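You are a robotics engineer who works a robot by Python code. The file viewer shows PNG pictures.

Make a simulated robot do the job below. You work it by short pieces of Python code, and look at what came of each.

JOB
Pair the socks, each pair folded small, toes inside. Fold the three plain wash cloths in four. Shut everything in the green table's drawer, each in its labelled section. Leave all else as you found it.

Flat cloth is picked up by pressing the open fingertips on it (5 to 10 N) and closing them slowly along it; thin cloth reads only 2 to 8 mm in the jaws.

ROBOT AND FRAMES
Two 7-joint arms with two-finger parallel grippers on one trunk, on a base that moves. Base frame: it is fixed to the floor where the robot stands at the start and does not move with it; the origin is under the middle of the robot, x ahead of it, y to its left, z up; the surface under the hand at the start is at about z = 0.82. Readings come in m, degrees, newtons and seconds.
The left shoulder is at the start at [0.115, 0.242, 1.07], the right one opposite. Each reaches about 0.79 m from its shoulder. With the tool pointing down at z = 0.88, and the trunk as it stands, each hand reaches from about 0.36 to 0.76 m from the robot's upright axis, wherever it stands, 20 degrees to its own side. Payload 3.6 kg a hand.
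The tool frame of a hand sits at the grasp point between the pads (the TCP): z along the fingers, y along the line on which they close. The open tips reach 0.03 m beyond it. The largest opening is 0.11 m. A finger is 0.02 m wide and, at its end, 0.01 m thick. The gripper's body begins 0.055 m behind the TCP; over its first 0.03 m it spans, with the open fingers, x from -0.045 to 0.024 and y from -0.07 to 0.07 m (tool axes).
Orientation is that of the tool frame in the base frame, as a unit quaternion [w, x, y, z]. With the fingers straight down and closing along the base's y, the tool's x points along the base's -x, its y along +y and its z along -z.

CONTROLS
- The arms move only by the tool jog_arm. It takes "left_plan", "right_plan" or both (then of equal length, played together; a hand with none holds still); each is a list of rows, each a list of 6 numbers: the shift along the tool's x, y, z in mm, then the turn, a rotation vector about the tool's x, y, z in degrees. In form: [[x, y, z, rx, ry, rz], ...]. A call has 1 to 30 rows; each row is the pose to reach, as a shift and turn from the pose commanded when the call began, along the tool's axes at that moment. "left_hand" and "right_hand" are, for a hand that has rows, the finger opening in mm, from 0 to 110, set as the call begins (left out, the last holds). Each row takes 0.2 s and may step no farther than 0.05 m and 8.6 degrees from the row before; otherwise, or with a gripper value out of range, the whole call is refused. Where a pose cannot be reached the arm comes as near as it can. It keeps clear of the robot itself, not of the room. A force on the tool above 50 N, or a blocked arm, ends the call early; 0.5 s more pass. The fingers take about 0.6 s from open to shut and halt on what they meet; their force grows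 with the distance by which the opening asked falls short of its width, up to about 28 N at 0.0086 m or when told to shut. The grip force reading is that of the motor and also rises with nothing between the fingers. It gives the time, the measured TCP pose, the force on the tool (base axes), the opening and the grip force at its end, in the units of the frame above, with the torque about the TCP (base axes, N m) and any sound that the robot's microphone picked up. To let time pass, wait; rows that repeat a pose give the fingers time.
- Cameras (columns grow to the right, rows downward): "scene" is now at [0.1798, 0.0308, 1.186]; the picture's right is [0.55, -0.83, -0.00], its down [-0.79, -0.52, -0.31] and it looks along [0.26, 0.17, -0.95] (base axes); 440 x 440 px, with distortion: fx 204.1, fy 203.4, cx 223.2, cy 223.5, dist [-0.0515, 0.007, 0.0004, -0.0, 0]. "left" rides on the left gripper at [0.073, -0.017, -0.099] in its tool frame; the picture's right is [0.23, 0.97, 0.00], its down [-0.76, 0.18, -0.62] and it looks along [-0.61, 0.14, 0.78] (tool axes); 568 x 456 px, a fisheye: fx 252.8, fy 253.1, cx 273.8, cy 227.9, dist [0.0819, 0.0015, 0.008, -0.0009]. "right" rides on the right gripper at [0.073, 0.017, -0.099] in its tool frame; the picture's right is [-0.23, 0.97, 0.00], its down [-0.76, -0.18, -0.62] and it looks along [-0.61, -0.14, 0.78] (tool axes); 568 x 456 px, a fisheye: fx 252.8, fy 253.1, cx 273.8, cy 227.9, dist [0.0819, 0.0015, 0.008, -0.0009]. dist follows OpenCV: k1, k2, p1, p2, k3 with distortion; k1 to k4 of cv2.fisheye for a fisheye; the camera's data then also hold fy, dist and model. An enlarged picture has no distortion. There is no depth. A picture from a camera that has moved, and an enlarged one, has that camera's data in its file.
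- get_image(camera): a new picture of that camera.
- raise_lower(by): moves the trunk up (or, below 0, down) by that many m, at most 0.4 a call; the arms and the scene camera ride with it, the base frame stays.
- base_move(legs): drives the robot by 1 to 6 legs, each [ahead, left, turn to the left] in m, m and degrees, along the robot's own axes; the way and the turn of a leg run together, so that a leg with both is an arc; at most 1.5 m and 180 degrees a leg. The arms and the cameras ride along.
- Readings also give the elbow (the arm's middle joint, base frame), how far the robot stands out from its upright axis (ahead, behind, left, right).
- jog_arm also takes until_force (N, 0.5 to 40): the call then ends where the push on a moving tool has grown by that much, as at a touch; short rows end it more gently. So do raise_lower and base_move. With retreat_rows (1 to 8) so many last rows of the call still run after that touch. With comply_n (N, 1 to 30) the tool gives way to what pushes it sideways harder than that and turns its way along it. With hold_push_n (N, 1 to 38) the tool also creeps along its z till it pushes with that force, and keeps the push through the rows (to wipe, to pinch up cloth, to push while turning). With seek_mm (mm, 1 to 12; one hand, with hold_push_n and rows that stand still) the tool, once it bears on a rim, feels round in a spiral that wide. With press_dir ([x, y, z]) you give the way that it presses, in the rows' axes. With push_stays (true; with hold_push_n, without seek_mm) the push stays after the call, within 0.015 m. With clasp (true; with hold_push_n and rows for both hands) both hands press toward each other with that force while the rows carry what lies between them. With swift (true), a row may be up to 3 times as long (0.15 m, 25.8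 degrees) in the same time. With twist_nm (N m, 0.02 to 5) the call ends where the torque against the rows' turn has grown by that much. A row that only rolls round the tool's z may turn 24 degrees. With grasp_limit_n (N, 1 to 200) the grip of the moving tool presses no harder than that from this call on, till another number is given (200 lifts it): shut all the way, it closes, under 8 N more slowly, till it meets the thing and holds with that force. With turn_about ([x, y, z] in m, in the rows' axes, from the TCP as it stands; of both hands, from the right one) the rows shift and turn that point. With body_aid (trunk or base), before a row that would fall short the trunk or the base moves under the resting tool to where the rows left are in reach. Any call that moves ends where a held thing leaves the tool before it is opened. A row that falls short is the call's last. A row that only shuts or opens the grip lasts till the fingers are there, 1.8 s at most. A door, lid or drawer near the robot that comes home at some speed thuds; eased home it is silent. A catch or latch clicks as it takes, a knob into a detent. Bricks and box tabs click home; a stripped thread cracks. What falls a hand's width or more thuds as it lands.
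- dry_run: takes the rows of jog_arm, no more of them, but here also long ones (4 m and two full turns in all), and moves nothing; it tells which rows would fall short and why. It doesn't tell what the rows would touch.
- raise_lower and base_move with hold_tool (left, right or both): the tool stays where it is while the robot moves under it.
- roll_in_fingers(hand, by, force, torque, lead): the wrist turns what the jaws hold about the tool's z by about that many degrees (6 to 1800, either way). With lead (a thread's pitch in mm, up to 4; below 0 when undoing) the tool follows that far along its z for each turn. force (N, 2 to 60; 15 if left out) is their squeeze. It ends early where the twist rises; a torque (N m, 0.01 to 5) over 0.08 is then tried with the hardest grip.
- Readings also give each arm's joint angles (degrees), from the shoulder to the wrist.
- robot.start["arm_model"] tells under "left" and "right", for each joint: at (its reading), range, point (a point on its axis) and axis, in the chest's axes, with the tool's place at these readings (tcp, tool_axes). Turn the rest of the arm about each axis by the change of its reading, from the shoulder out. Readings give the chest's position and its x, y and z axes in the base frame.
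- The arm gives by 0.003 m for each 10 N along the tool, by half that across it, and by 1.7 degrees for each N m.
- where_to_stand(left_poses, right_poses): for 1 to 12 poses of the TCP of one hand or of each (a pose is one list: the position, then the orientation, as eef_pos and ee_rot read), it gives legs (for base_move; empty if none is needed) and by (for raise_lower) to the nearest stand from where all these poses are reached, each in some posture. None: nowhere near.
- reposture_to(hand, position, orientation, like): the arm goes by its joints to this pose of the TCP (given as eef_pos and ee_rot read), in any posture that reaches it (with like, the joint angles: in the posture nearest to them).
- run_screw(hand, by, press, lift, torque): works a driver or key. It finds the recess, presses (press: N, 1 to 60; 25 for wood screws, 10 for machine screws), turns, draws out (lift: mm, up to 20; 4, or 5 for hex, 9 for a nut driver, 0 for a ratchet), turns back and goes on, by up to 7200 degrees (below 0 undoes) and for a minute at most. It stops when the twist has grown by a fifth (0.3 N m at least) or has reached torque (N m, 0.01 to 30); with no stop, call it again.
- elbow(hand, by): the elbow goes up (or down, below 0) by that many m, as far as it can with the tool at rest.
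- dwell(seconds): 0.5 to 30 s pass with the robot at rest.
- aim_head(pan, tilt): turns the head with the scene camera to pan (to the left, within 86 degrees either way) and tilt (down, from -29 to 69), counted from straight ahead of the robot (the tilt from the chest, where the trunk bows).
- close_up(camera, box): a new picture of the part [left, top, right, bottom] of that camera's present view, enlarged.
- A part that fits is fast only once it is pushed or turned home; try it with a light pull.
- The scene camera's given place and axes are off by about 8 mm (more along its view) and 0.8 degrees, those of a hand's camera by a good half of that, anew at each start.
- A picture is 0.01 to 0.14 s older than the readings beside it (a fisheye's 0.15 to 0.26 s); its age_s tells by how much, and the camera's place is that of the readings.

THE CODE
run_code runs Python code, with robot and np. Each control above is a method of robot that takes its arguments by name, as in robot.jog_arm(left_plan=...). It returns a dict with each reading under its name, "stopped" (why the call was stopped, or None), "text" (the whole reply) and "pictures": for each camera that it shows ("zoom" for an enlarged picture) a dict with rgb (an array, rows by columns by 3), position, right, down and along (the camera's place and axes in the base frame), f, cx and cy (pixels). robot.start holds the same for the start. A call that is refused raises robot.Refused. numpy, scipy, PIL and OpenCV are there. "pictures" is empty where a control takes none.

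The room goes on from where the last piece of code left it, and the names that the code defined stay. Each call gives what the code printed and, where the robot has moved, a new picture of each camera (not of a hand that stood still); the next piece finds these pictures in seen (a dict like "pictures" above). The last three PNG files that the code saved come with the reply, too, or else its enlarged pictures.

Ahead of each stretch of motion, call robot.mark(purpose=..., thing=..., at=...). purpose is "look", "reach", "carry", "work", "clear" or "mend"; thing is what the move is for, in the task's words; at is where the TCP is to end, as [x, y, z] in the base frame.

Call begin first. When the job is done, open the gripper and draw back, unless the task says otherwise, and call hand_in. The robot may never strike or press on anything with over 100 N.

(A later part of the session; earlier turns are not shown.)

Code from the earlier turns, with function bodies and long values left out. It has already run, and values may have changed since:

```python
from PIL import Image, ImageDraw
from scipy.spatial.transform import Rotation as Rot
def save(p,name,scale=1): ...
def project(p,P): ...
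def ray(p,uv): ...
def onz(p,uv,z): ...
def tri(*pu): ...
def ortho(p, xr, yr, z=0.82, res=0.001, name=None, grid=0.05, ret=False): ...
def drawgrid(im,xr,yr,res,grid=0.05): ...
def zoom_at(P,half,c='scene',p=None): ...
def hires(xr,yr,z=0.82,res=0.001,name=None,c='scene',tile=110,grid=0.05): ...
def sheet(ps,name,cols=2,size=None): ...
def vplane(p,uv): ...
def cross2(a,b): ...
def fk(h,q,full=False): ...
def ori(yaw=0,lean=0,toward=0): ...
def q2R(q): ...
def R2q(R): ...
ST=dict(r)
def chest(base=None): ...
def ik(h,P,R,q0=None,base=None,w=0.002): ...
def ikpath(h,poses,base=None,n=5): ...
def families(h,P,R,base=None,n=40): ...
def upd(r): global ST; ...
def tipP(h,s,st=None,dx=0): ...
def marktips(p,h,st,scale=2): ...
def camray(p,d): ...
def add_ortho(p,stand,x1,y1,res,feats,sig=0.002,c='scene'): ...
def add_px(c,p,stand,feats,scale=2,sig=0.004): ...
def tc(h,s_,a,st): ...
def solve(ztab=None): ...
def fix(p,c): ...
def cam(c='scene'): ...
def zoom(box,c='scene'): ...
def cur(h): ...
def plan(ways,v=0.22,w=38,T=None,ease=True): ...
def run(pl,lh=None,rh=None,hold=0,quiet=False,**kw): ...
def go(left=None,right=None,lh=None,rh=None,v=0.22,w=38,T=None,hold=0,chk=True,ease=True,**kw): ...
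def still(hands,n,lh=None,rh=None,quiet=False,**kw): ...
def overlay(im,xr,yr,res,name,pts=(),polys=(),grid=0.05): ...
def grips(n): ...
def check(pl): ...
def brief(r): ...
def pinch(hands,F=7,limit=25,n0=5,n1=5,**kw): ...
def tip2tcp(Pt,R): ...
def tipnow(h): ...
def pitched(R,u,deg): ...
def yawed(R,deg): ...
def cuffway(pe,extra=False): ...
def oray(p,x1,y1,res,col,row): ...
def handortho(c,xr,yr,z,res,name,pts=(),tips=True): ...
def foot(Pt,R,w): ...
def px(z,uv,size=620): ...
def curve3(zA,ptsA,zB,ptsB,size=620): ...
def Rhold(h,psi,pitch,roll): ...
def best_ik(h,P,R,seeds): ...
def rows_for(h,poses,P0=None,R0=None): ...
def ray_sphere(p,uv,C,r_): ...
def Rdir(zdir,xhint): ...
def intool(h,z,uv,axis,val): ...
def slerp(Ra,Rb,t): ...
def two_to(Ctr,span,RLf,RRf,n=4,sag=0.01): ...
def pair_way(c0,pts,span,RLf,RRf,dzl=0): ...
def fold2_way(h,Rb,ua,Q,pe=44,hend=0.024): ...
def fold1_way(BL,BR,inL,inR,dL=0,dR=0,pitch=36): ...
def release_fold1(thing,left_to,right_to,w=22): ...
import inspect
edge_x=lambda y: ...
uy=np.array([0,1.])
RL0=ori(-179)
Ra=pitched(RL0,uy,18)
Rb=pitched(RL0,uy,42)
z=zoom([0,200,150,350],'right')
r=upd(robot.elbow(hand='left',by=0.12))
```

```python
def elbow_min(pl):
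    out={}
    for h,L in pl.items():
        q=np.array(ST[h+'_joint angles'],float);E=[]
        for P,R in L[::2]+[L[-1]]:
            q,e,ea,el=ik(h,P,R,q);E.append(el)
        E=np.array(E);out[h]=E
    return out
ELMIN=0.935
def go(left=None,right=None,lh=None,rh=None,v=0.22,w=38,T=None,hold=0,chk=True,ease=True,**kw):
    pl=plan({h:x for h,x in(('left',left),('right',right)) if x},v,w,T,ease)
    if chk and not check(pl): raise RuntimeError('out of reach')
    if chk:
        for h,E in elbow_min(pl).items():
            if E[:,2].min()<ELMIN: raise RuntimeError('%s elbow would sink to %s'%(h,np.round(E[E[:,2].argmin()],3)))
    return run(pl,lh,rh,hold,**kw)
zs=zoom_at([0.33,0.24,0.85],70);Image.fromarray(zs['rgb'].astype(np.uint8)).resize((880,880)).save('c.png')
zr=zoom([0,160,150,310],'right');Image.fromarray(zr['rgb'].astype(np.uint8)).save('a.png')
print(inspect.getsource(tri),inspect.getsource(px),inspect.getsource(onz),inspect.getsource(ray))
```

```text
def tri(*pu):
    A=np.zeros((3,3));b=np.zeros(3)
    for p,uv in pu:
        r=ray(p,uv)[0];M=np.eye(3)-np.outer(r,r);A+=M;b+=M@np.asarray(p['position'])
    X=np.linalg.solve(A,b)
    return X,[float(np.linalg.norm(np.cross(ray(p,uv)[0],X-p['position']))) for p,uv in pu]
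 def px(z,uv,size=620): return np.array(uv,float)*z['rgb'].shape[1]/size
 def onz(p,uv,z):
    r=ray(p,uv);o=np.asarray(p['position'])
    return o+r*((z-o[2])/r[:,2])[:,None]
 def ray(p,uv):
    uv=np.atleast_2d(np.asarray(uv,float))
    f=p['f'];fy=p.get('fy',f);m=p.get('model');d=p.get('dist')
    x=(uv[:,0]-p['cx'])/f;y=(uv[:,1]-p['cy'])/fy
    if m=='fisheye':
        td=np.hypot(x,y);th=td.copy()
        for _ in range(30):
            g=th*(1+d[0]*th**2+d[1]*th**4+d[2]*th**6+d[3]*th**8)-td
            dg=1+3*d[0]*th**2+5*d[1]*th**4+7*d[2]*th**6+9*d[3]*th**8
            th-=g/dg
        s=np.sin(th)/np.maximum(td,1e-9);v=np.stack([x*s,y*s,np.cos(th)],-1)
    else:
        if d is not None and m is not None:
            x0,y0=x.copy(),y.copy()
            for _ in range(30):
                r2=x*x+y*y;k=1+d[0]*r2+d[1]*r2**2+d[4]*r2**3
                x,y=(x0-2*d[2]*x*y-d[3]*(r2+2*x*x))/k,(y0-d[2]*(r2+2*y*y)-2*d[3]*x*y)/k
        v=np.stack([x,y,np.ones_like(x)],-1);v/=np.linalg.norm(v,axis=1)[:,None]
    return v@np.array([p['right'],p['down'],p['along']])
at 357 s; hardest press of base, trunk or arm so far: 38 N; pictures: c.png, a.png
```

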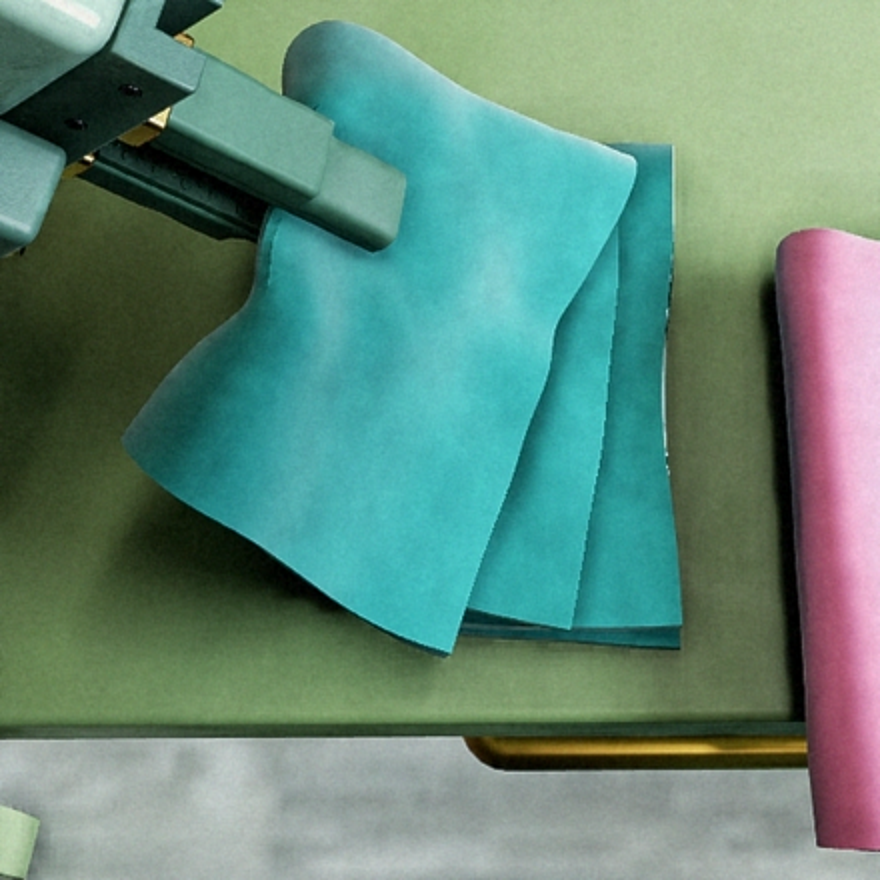

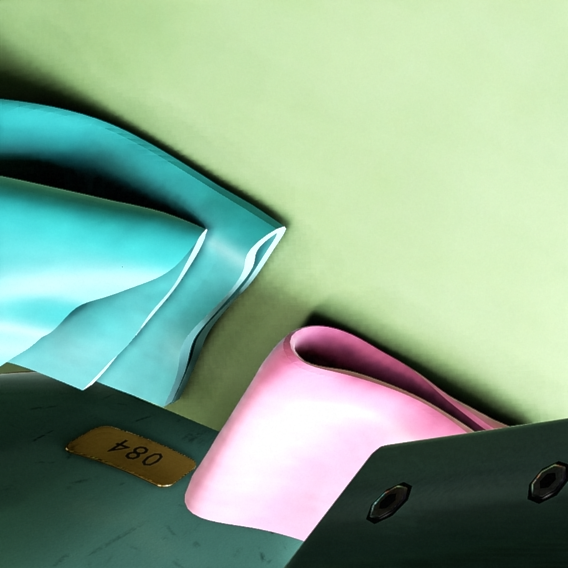

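```python
for n,a,b in[('base far',(674,146),(285,227)),('base near',(681,630),(170,400)),('inner near',(571,629),(86,389)),('flap far',(636,160),(206,229)),('outer near',(449,652),(-5,368))]:
    X,e=tri((zs,px(zs,a,880)),(zr,px(zr,b,568)));print(n,np.round(X,3),np.round(e,4))
```

```text
base far [0.435 0.178 0.823] [0.0008 0.0008]
base near [0.29  0.174 0.826] [0.0016 0.0016]
inner near [0.286 0.203 0.836] [0.0009 0.0009]
flap far [0.422 0.194 0.837] [0.0034 0.0034]
outer near [0.279 0.234 0.84 ] [0.0017 0.0017]
at 357 s; hardest press of base, trunk or arm so far: 38 N; pictures: none, as the robot has not moved
```

```python
Rz=lambda a:Rot.from_euler('z',a,degrees=True).as_matrix()
Rc=Rz(7)@Rb
go(left=[(tip2tcp([0.362,0.236,0.899],Rc),Rc)],v=0.04,w=15)
```

```text
t=358.1 
 L P[0.3599, 0.2556, 0.9213] F[-0.2, 0.6, -0.3] w0.0115 g22.3 q[83, 49, -68, 142, 103, -74, -65] el[0.29, 0.66, 1.0]
 R P[0.6605, 0.031, 0.9786] F[0.0, 0.2, -0.1] w0.0359 g0.1 q[115, 33, -88, 76, -121, 104, -45] el[0.41, -0.18, 1.12]
 hardest press of base, trunk or arm so far: 38 N
at 358 s; hardest press of base, trunk or arm so far: 38 N; pictures: scene, left
```

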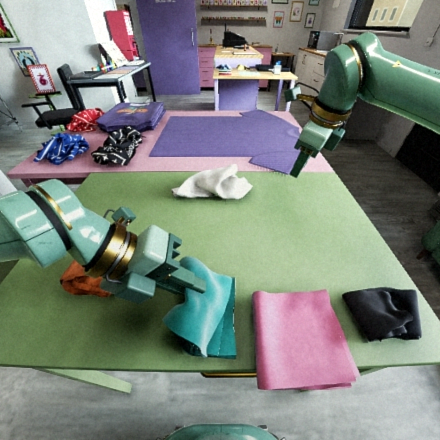

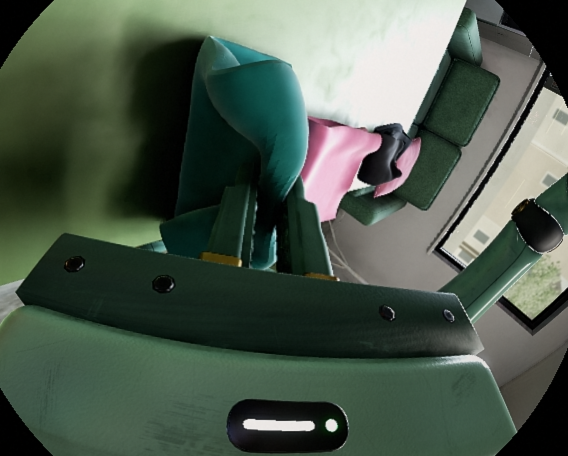

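```python
zs=zoom_at([0.33,0.24,0.85],70);Image.fromarray(zs['rgb'].astype(np.uint8)).resize((880,880)).save('c.png')
zr=zoom([0,160,150,310],'right');Image.fromarray(zr['rgb'].astype(np.uint8)).save('a.png')
```

```text
at 358 s; hardest press of base, trunk or arm so far: 38 N; pictures: c.png, a.png
```

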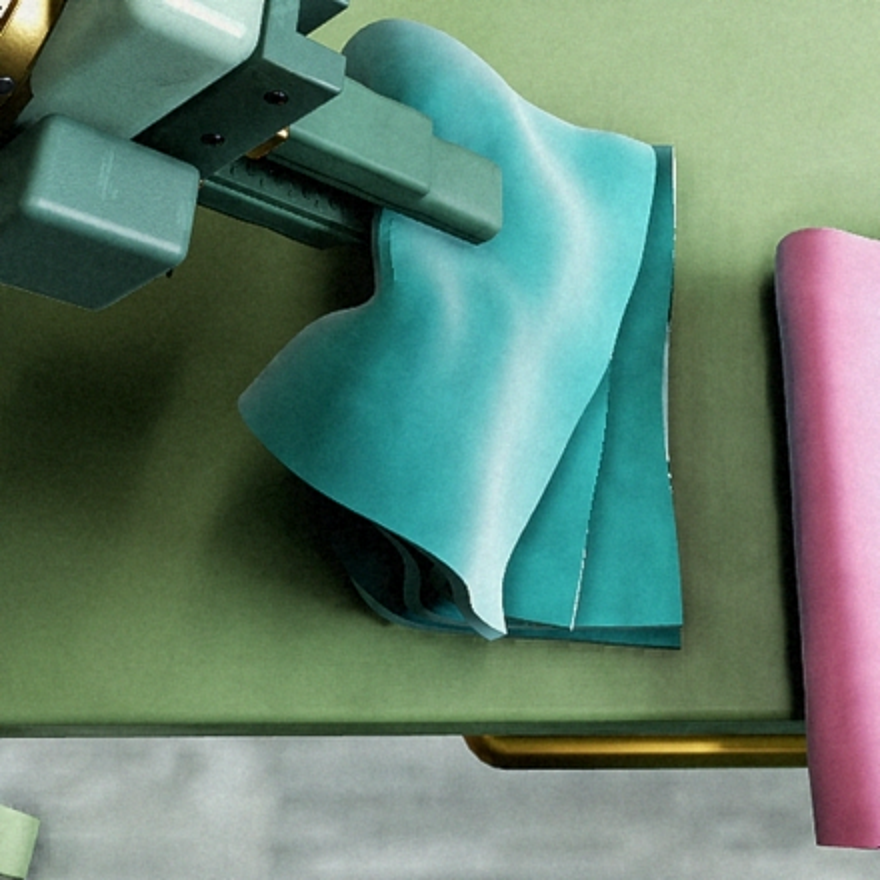

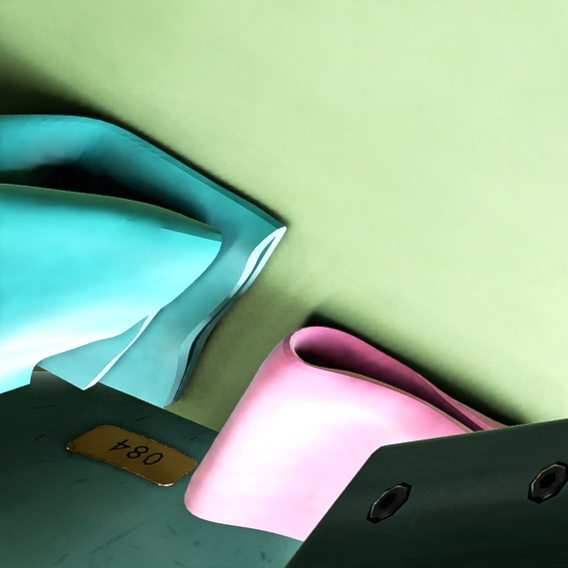

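```python
go(left=[(tip2tcp([0.362,0.230,0.924],Rc),Rc)],v=0.04,w=15)
```

```text
t=359.4 
 L P[0.359, 0.2506, 0.9457] F[-1.1, 0.5, -0.5] w0.0115 g22.5 q[88, 47, -67, 141, 107, -75, -62] el[0.3, 0.65, 1.01]
 R P[0.6604, 0.0311, 0.9786] F[0.0, 0.2, -0.1] w0.0359 g0.2 q[115, 33, -88, 76, -121, 104, -45] el[0.41, -0.18, 1.12]
 hardest press of base, trunk or arm so far: 38 N
at 360 s; hardest press of base, trunk or arm so far: 38 N; pictures: scene, left
```

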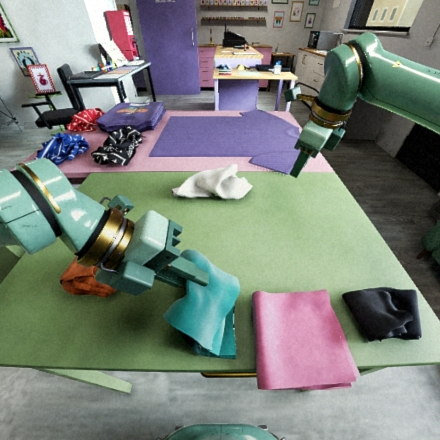

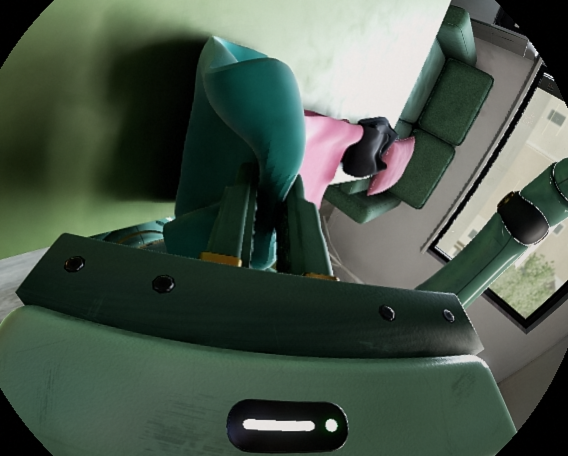

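```python
zs=zoom_at([0.33,0.24,0.85],70);Image.fromarray(zs['rgb'].astype(np.uint8)).resize((880,880)).save('c.png')
zr=zoom([0,180,150,330],'right');Image.fromarray(zr['rgb'].astype(np.uint8)).save('a.png')
```

```text
at 360 s; hardest press of base, trunk or arm so far: 38 N; pictures: c.png, a.png
```

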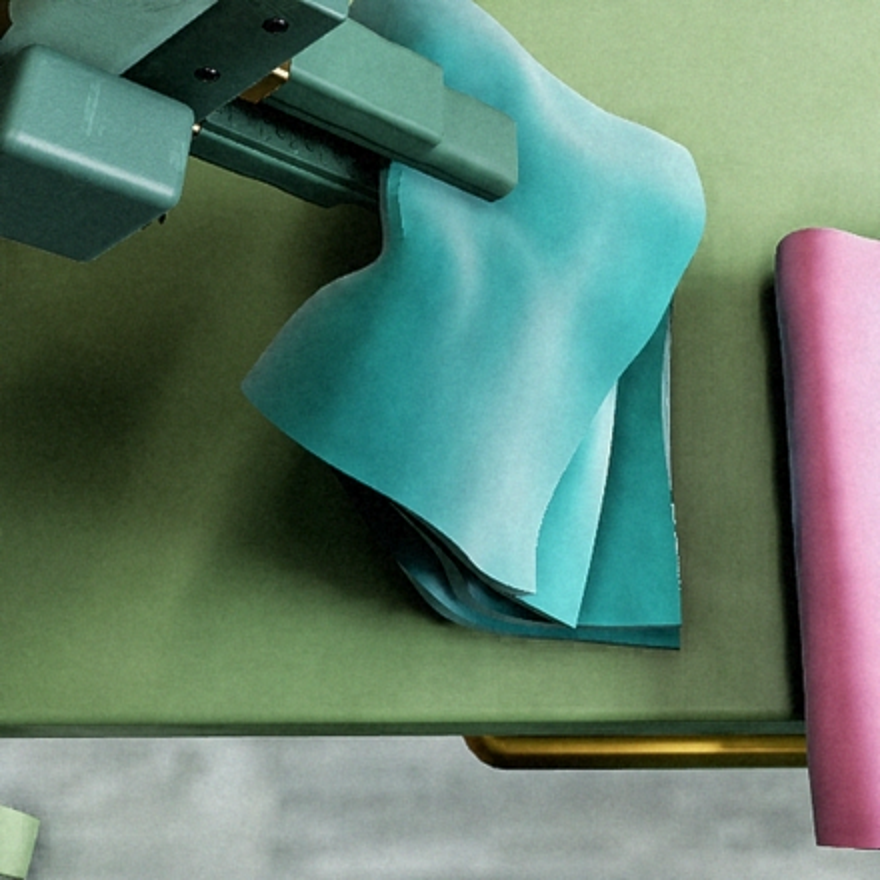

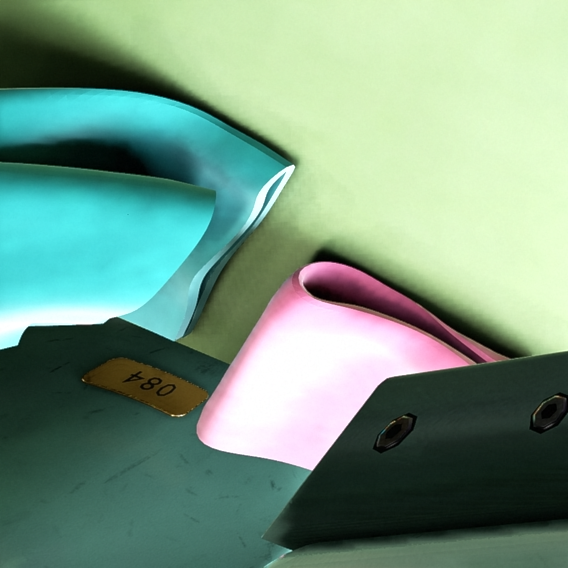

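```python
go(left=[(tip2tcp([0.362,0.223,0.938],Rc),Rc)],v=0.04,w=15)
```

```text
t=360.7 
 L P[0.3606, 0.2422, 0.9605] F[-1.1, 0.3, -0.8] w0.0115 g22.4 q[91, 45, -66, 140, 110, -76, -60] el[0.32, 0.65, 1.02]
 R P[0.6605, 0.031, 0.9785] F[0.0, 0.2, -0.2] w0.0359 g0.1 q[115, 33, -88, 76, -121, 104, -45] el[0.41, -0.18, 1.12]
 hardest press of base, trunk or arm so far: 38 N
at 361 s; hardest press of base, trunk or arm so far: 38 N; pictures: scene, left
```

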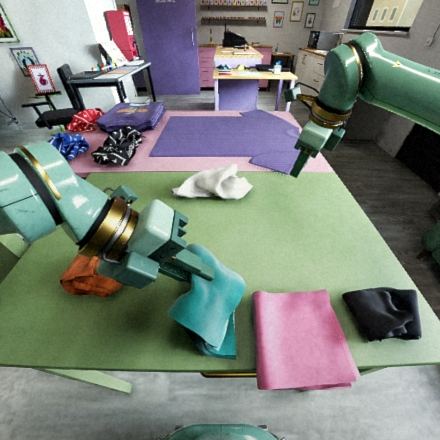

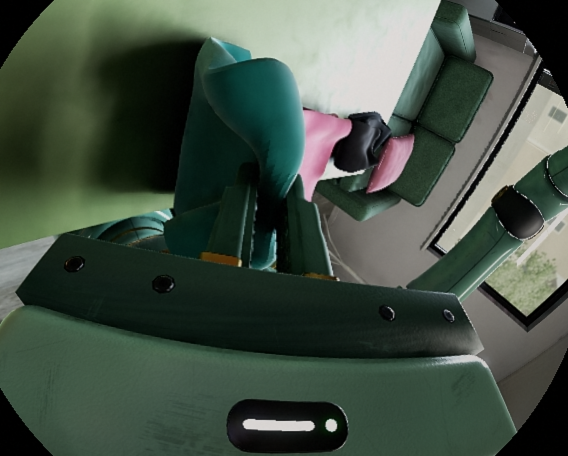

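```python
zs=zoom_at([0.33,0.24,0.85],70);Image.fromarray(zs['rgb'].astype(np.uint8)).resize((880,880)).save('c.png')
zr=zoom([0,180,150,330],'right');Image.fromarray(zr['rgb'].astype(np.uint8)).save('a.png')
zl=zoom([130,10,400,280],'left');Image.fromarray(zl['rgb'].astype(np.uint8)).save('b.png')
```

```text
at 361 s; hardest press of base, trunk or arm so far: 38 N; pictures: c.png, a.png, b.png
```

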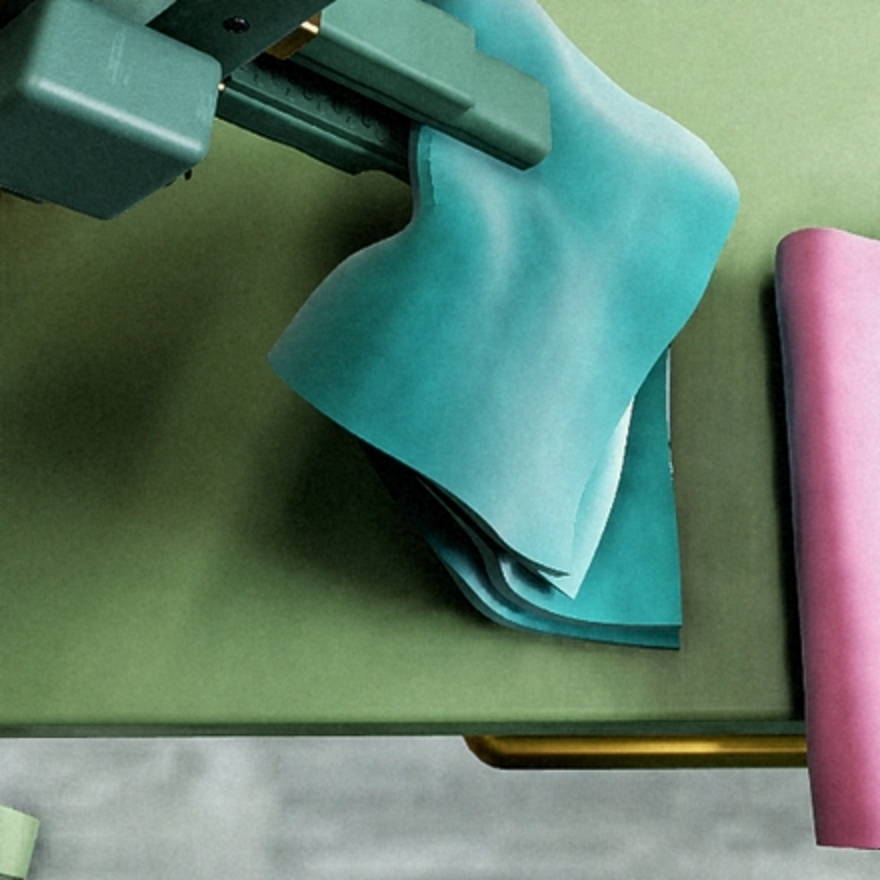

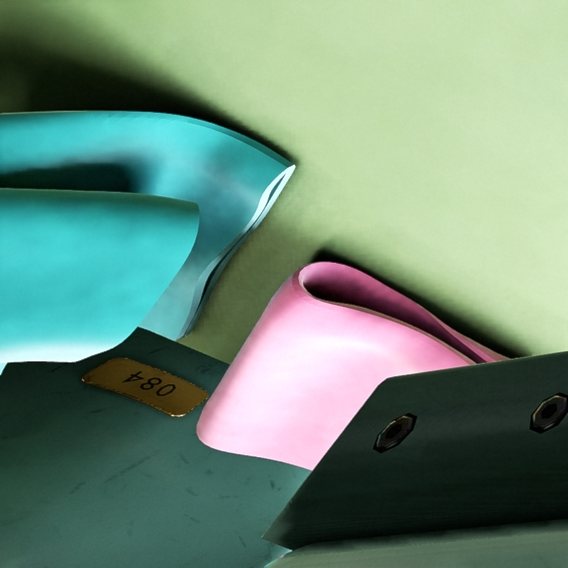

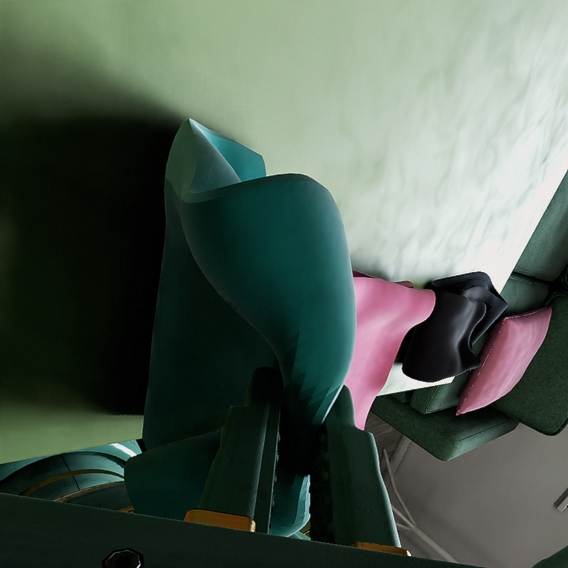

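```python
for n,a,b in[('inner near',(574,599),(138,328)),('flap far',(738,195),(198,208))]:
    X,e=tri((zs,px(zs,a,880)),(zr,px(zr,b,568)));print(n,np.round(X,3),np.round(e,4))
print(tipnow('left'))
```

```text
inner near [0.292 0.196 0.834] [0.0058 0.0058]
flap far [0.408 0.172 0.852] [0.0155 0.0155]
[0.3629 0.2222 0.9382]
at 361 s; hardest press of base, trunk or arm so far: 38 N; pictures: none, as the robot has not moved
```

```python
Rd=Rc@Rz(-12)
go(left=[(tip2tcp([0.368,0.206,0.936],Rd),Rd)],v=0.04,w=15)
```

```text
t=362.4 
 L P[0.3648, 0.2259, 0.9576] F[-0.8, 0.5, -0.8] w0.0115 g22.1 q[93, 41, -70, 139, 106, -76, -45] el[0.33, 0.63, 1.02]
 R P[0.6605, 0.031, 0.9785] F[0.1, 0.1, -0.2] w0.0359 g0.0 q[115, 33, -88, 76, -121, 104, -45] el[0.41, -0.18, 1.12]
 hardest press of base, trunk or arm so far: 38 N
at 362 s; hardest press of base, trunk or arm so far: 38 N; pictures: scene, left
```

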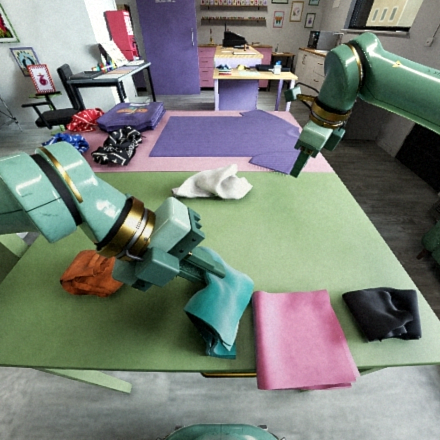

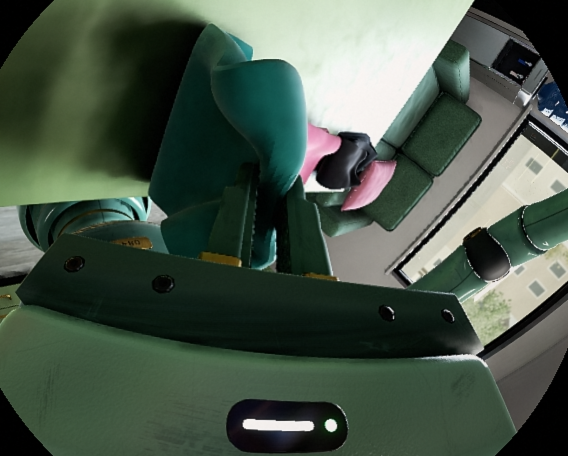

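```python
zs=zoom_at([0.33,0.24,0.85],70);Image.fromarray(zs['rgb'].astype(np.uint8)).resize((880,880)).save('c.png')
zr=zoom([0,180,150,330],'right');Image.fromarray(zr['rgb'].astype(np.uint8)).save('a.png')
```

```text
at 363 s; hardest press of base, trunk or arm so far: 38 N; pictures: c.png, a.png
```

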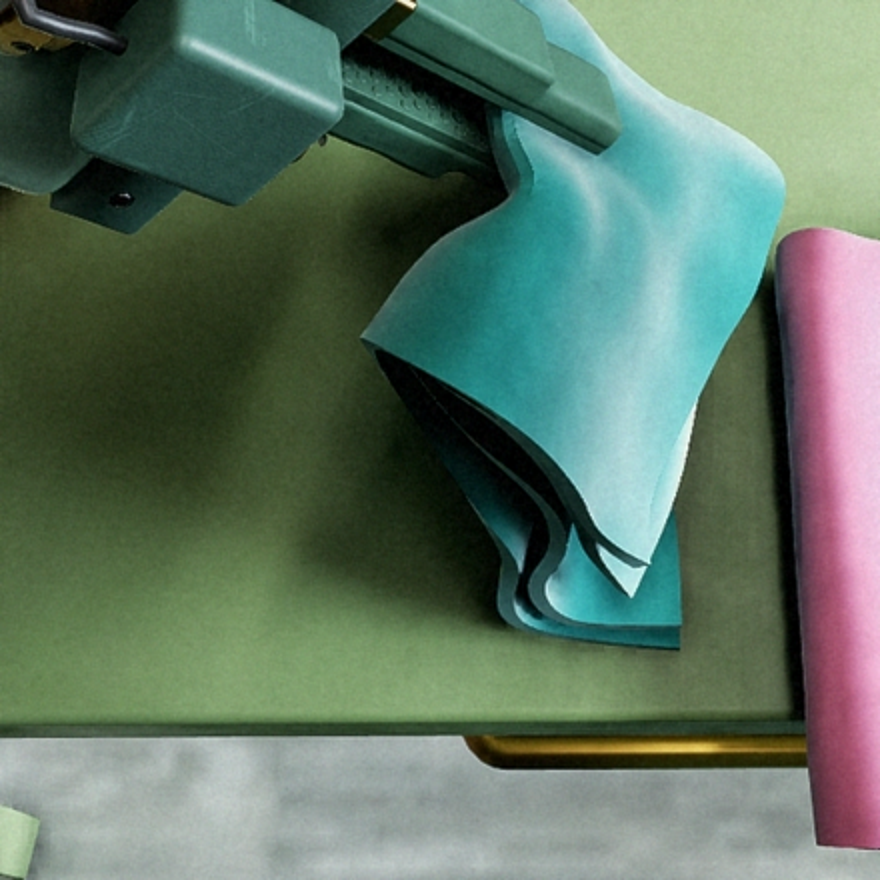

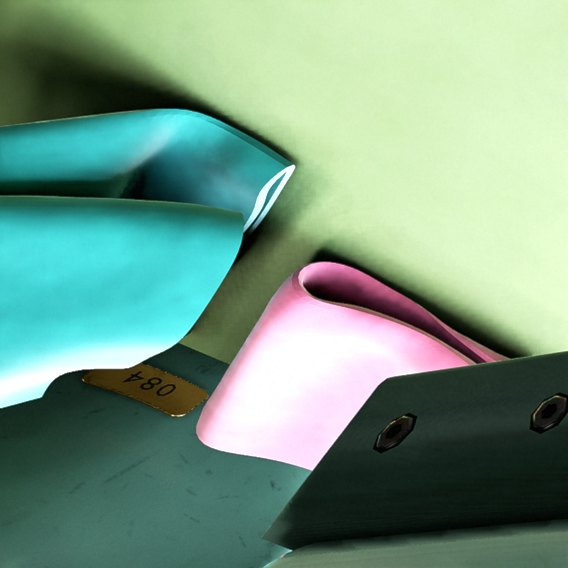

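```python
Re3=Rz(5)@pitched(RL0,uy,42)@Rz(-6);Re4=Rz(2)@pitched(RL0,uy,38)@Rz(-1);Re5=pitched(RL0,uy,32)
robot.mark(purpose='mend',thing='teal wash cloth, lay the flap even',at=list(tip2tcp([0.358,0.27,0.85],Re5)))
go(left=[(tip2tcp([0.368,0.194,0.934],Rd),Rd),(tip2tcp([0.367,0.198,0.923],Rd),Rd),(tip2tcp([0.364,0.224,0.902],Re3),Re3),(tip2tcp([0.360,0.252,0.873],Re4),Re4),(tip2tcp([0.358,0.269,0.851],Re5),Re5)],v=0.06,w=20)
```

```text
t=365.7 
 L P[0.358, 0.2851, 0.8772] F[-0.5, 0.2, 0.5] w0.0113 g22.1 q[83, 50, -73, 138, 108, -80, -75] el[0.29, 0.66, 0.99]
 R P[0.6605, 0.031, 0.9785] F[0.6, 0.3, -0.2] w0.0359 g0.0 q[115, 33, -88, 76, -121, 104, -45] el[0.41, -0.18, 1.12]
 hardest press of base, trunk or arm so far: 38 N
at 366 s; hardest press of base, trunk or arm so far: 38 N; pictures: scene, left
```

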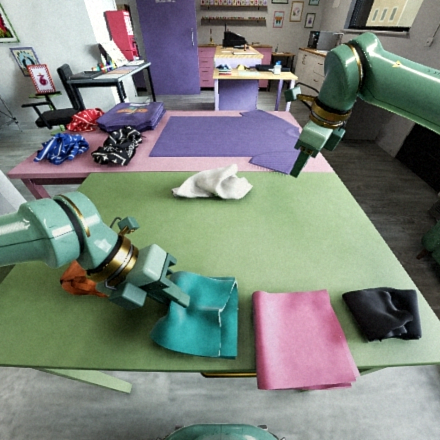

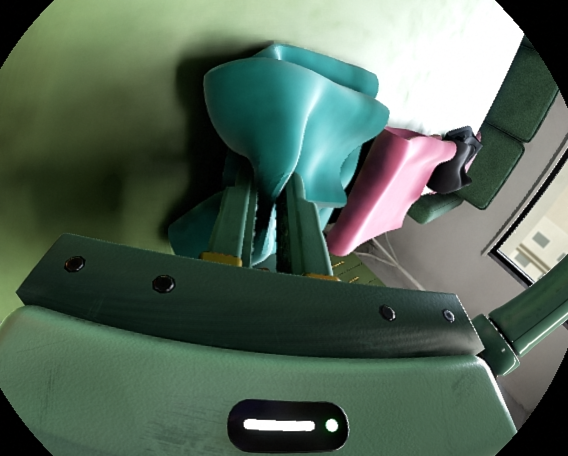

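```python
zs=zoom_at([0.33,0.24,0.85],70);Image.fromarray(zs['rgb'].astype(np.uint8)).resize((880,880)).save('c.png')
zr=zoom([0,180,150,330],'right');Image.fromarray(zr['rgb'].astype(np.uint8)).save('a.png')
zl=zoom([130,10,430,310],'left');Image.fromarray(zl['rgb'].astype(np.uint8)).save('b.png')
```

```text
at 366 s; hardest press of base, trunk or arm so far: 38 N; pictures: c.png, a.png, b.png
```

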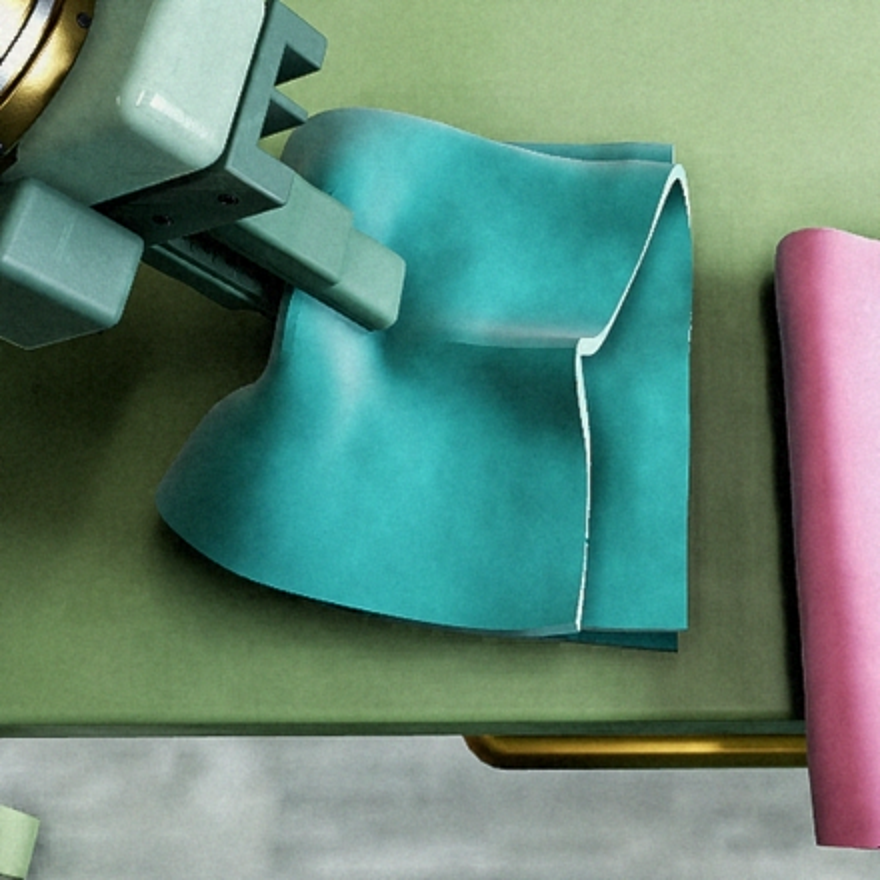

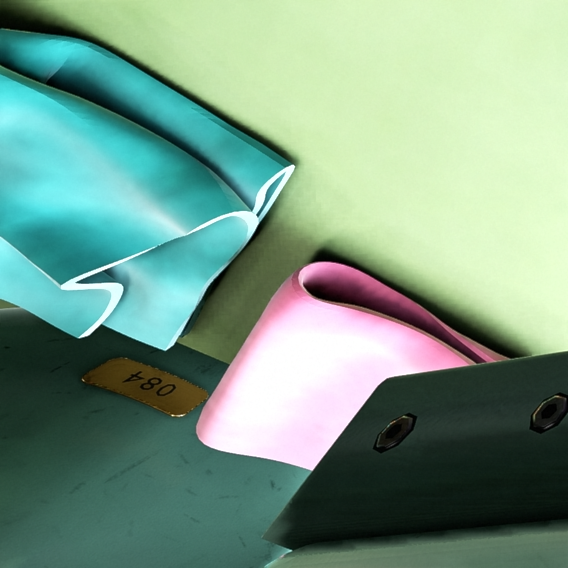

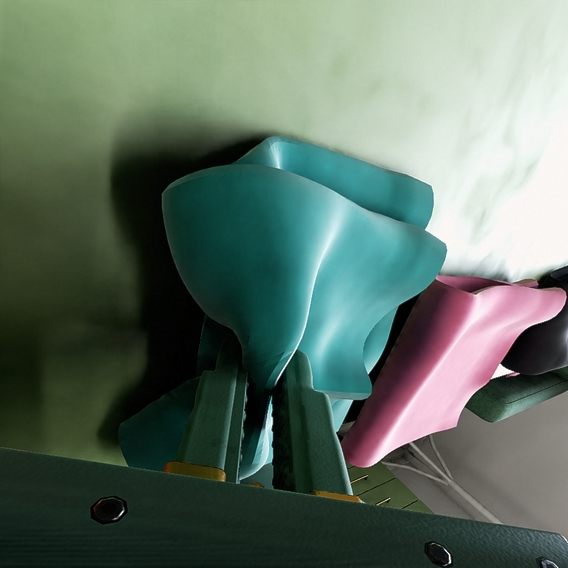

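```python
robot.mark(purpose='clear',thing='teal wash cloth',at=[0.40,0.36,0.95])
Re6=pitched(RL0,uy,28);Re7=pitched(ori(-165),uy,18)
go(left=[(tip2tcp([0.358,0.273,0.855],Re5),Re5)],lh=36,hold=1,quiet=True)
go(left=[(tip2tcp([0.358,0.302,0.874],Re6),Re6),(tip2tcp([0.37,0.335,0.91],Re7),Re7),([0.47,0.42,0.98],Rhold('left',-135,8,0))],v=0.12)
```

```text
t=369.0 
 L P[0.4708, 0.4192, 0.9808] F[-0.2, -0.3, -0.4] w0.0363 g0.1 q[120, 50, -88, 117, 136, -116, -29] el[0.3, 0.66, 1.13]
 R P[0.6606, 0.031, 0.9785] F[0.2, 0.2, -0.1] w0.0359 g0.0 q[115, 33, -88, 76, -121, 104, -45] el[0.41, -0.18, 1.12]
 hardest press of base, trunk or arm so far: 38 N
at 369 s; hardest press of base, trunk or arm so far: 38 N; pictures: scene, left
```

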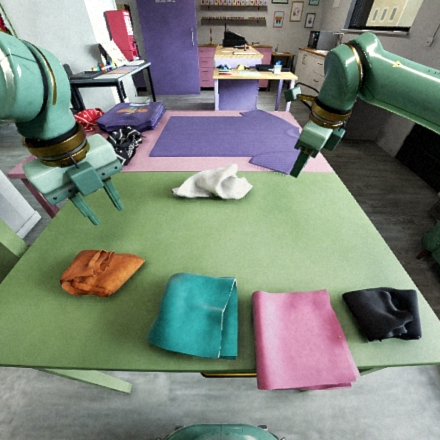

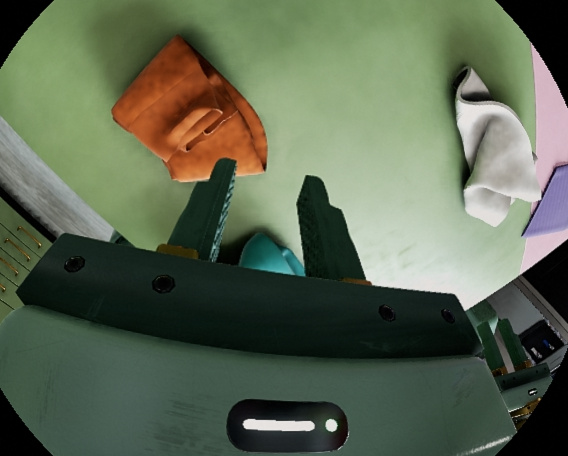

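```python
xr,yr=(0.22,0.50),(-0.03,0.42)
im=hires(xr,yr,0.829,0.0004,tile=80)
overlay(im,xr,yr,0.0004,'a.png',grid=0.02)
zr=zoom([0,180,150,330],'right');Image.fromarray(zr['rgb'].astype(np.uint8)).save('b.png')
zs=zoom_at([0.78,0.27,0.83],48);Image.fromarray(zs['rgb'].astype(np.uint8)).resize((880,880)).save('c.png')
```

```text
at 369 s; hardest press of base, trunk or arm so far: 38 N; pictures: a.png, b.png, c.png
```

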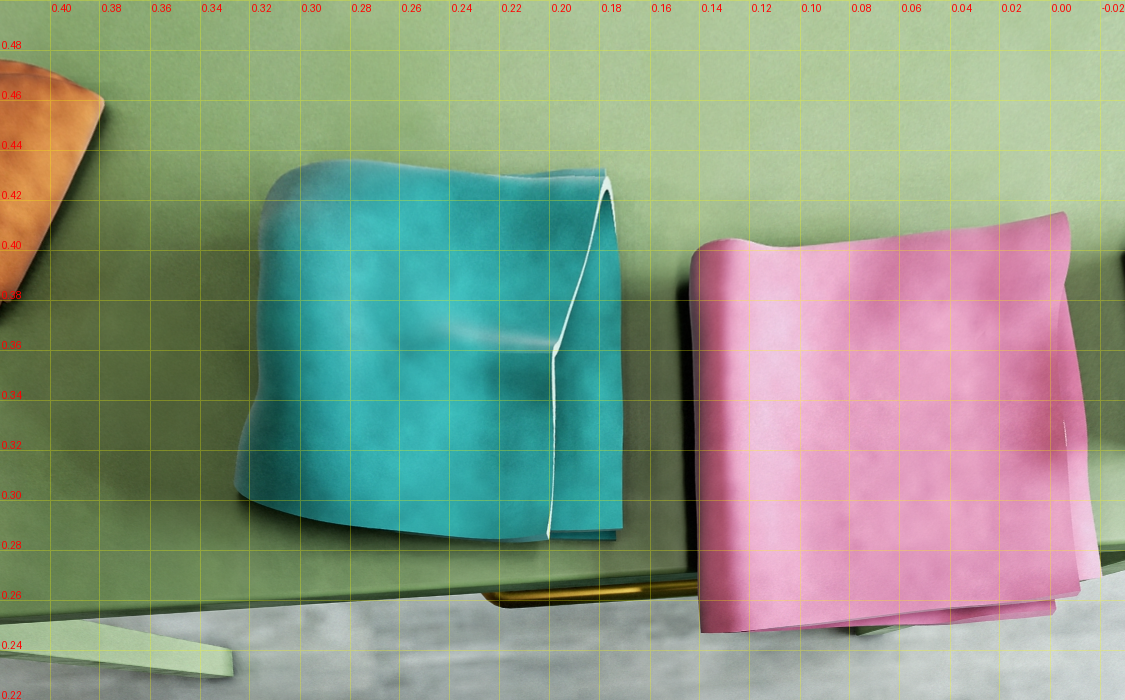

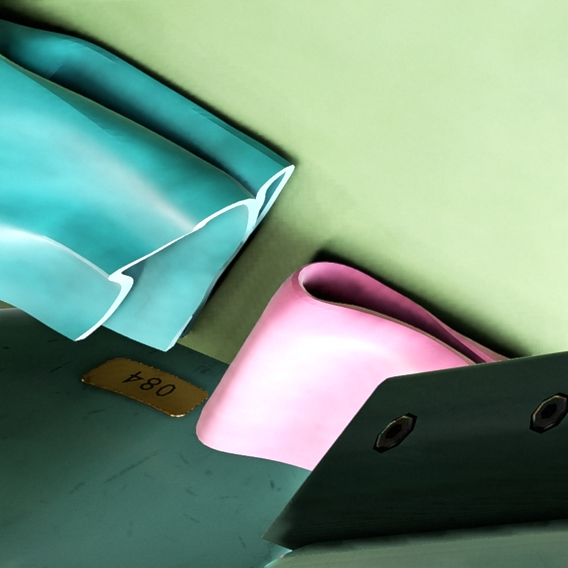

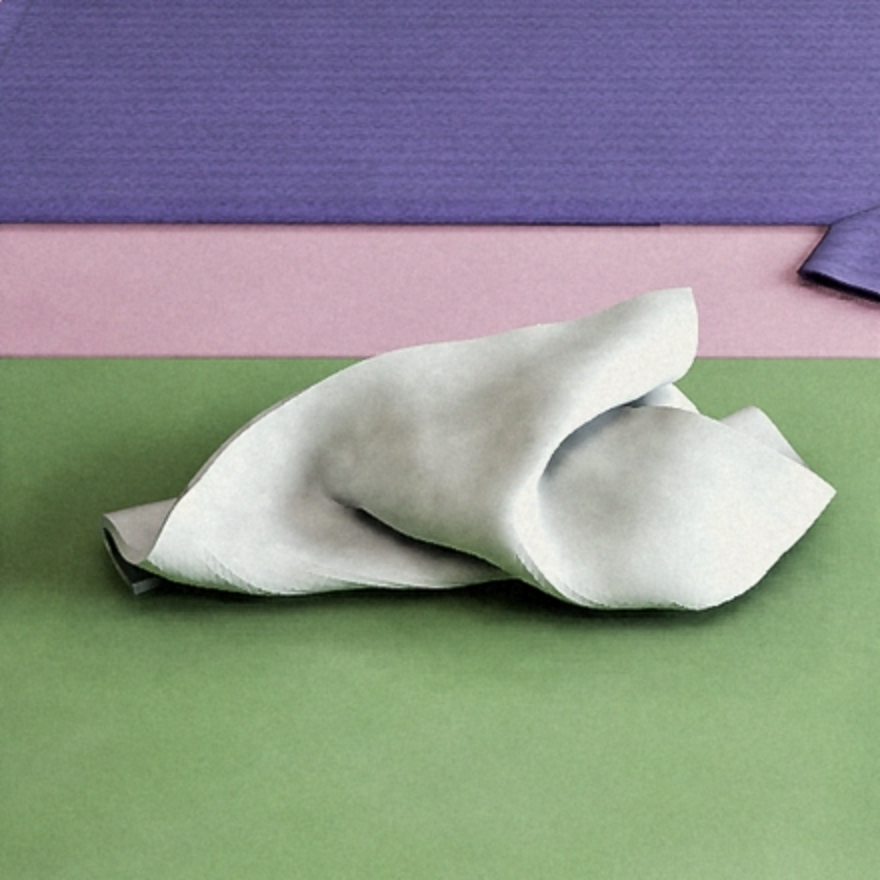

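```python
zs=zoom_at([0.78,0.27,0.83],48);Image.fromarray(zs['rgb'].astype(np.uint8)).resize((880,880)).save('c.png')
zl=zoom([400,55,568,235],'left');Image.fromarray(zl['rgb'].astype(np.uint8)).resize((880,int(880*zl['rgb'].shape[0]/zl['rgb'].shape[1]))).save('a.png')
zr=zoom([120,0,290,170],'right');Image.fromarray(zr['rgb'].astype(np.uint8)).resize((880,880)).save('b.png')
print(zl['rgb'].shape,zr['rgb'].shape)
```

```text
(568, 568, 3) (568, 568, 3)
at 369 s; hardest press of base, trunk or arm so far: 38 N; pictures: c.png, a.png, b.png
```

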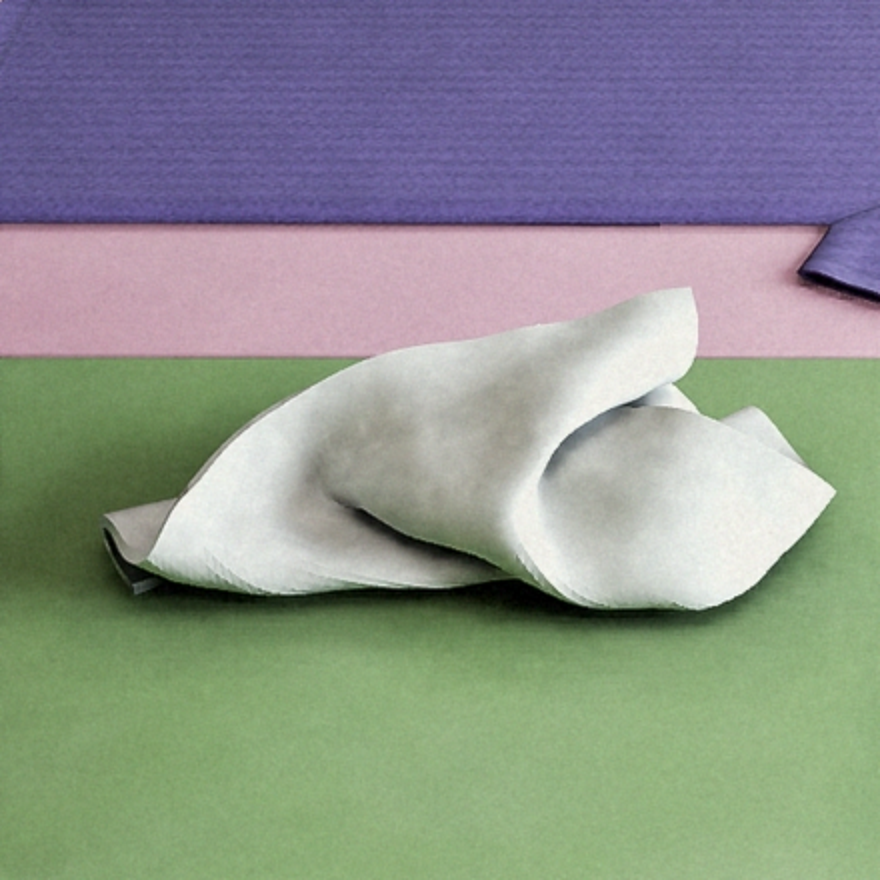

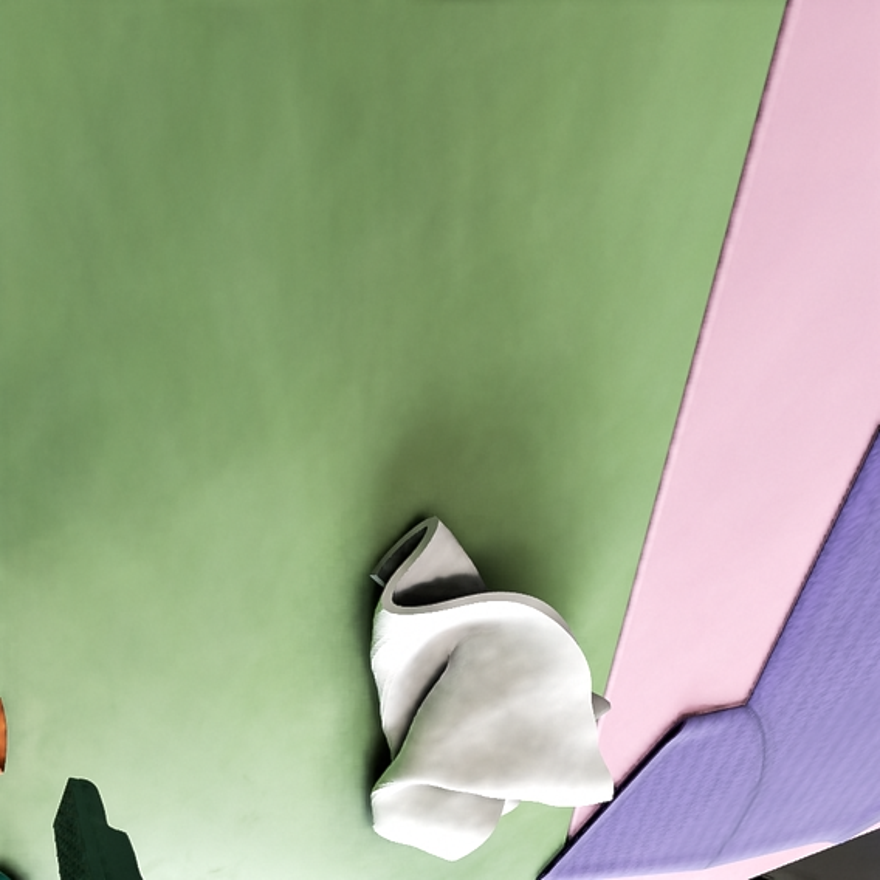

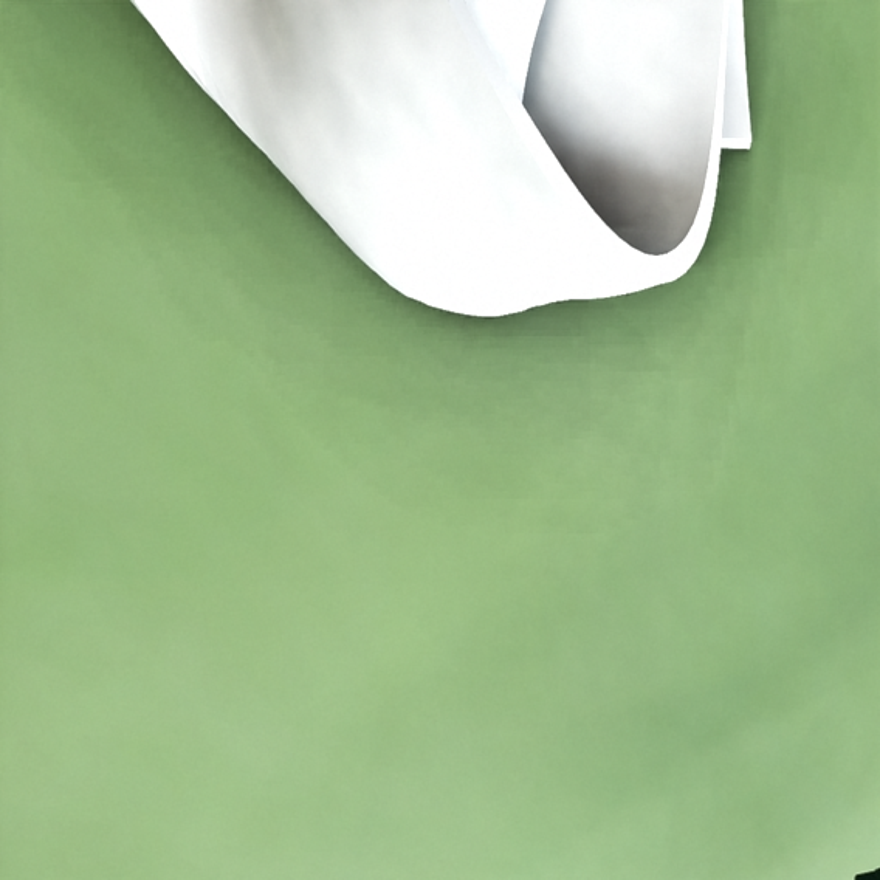

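```python
for n,a,b in[('A',(692,289),(612,799)),('B',(135,592),(371,576)),('fold tip',(104,514),(435,518)),('right tip',(836,492),(454,860))]:
    X,e=tri((zs,px(zs,a,880)),(zl,px(zl,b,880)));print(n,np.round(X,3),np.round(e,4))
```

```text
A [0.792 0.182 0.886] [0.0013 0.0013]
B [0.699 0.366 0.819] [0.0009 0.0009]
fold tip [0.723 0.381 0.831] [0.0025 0.0025]
right tip [0.738 0.13  0.846] [0.0015 0.0015]
at 369 s; hardest press of base, trunk or arm so far: 38 N; pictures: none, as the robot has not moved
```

```python
A=np.array([0.792,0.182,0.886])
zs=zoom_at(A+np.array([-0.01,0.02,-0.01]),22);Image.fromarray(zs['rgb'].astype(np.uint8)).resize((880,880)).save('c.png')
zl=zoom_at(A+np.array([-0.01,0.02,-0.01]),36,'left');Image.fromarray(zl['rgb'].astype(np.uint8)).resize((880,880)).save('a.png')
```

```text
at 369 s; hardest press of base, trunk or arm so far: 38 N; pictures: c.png, a.png
```

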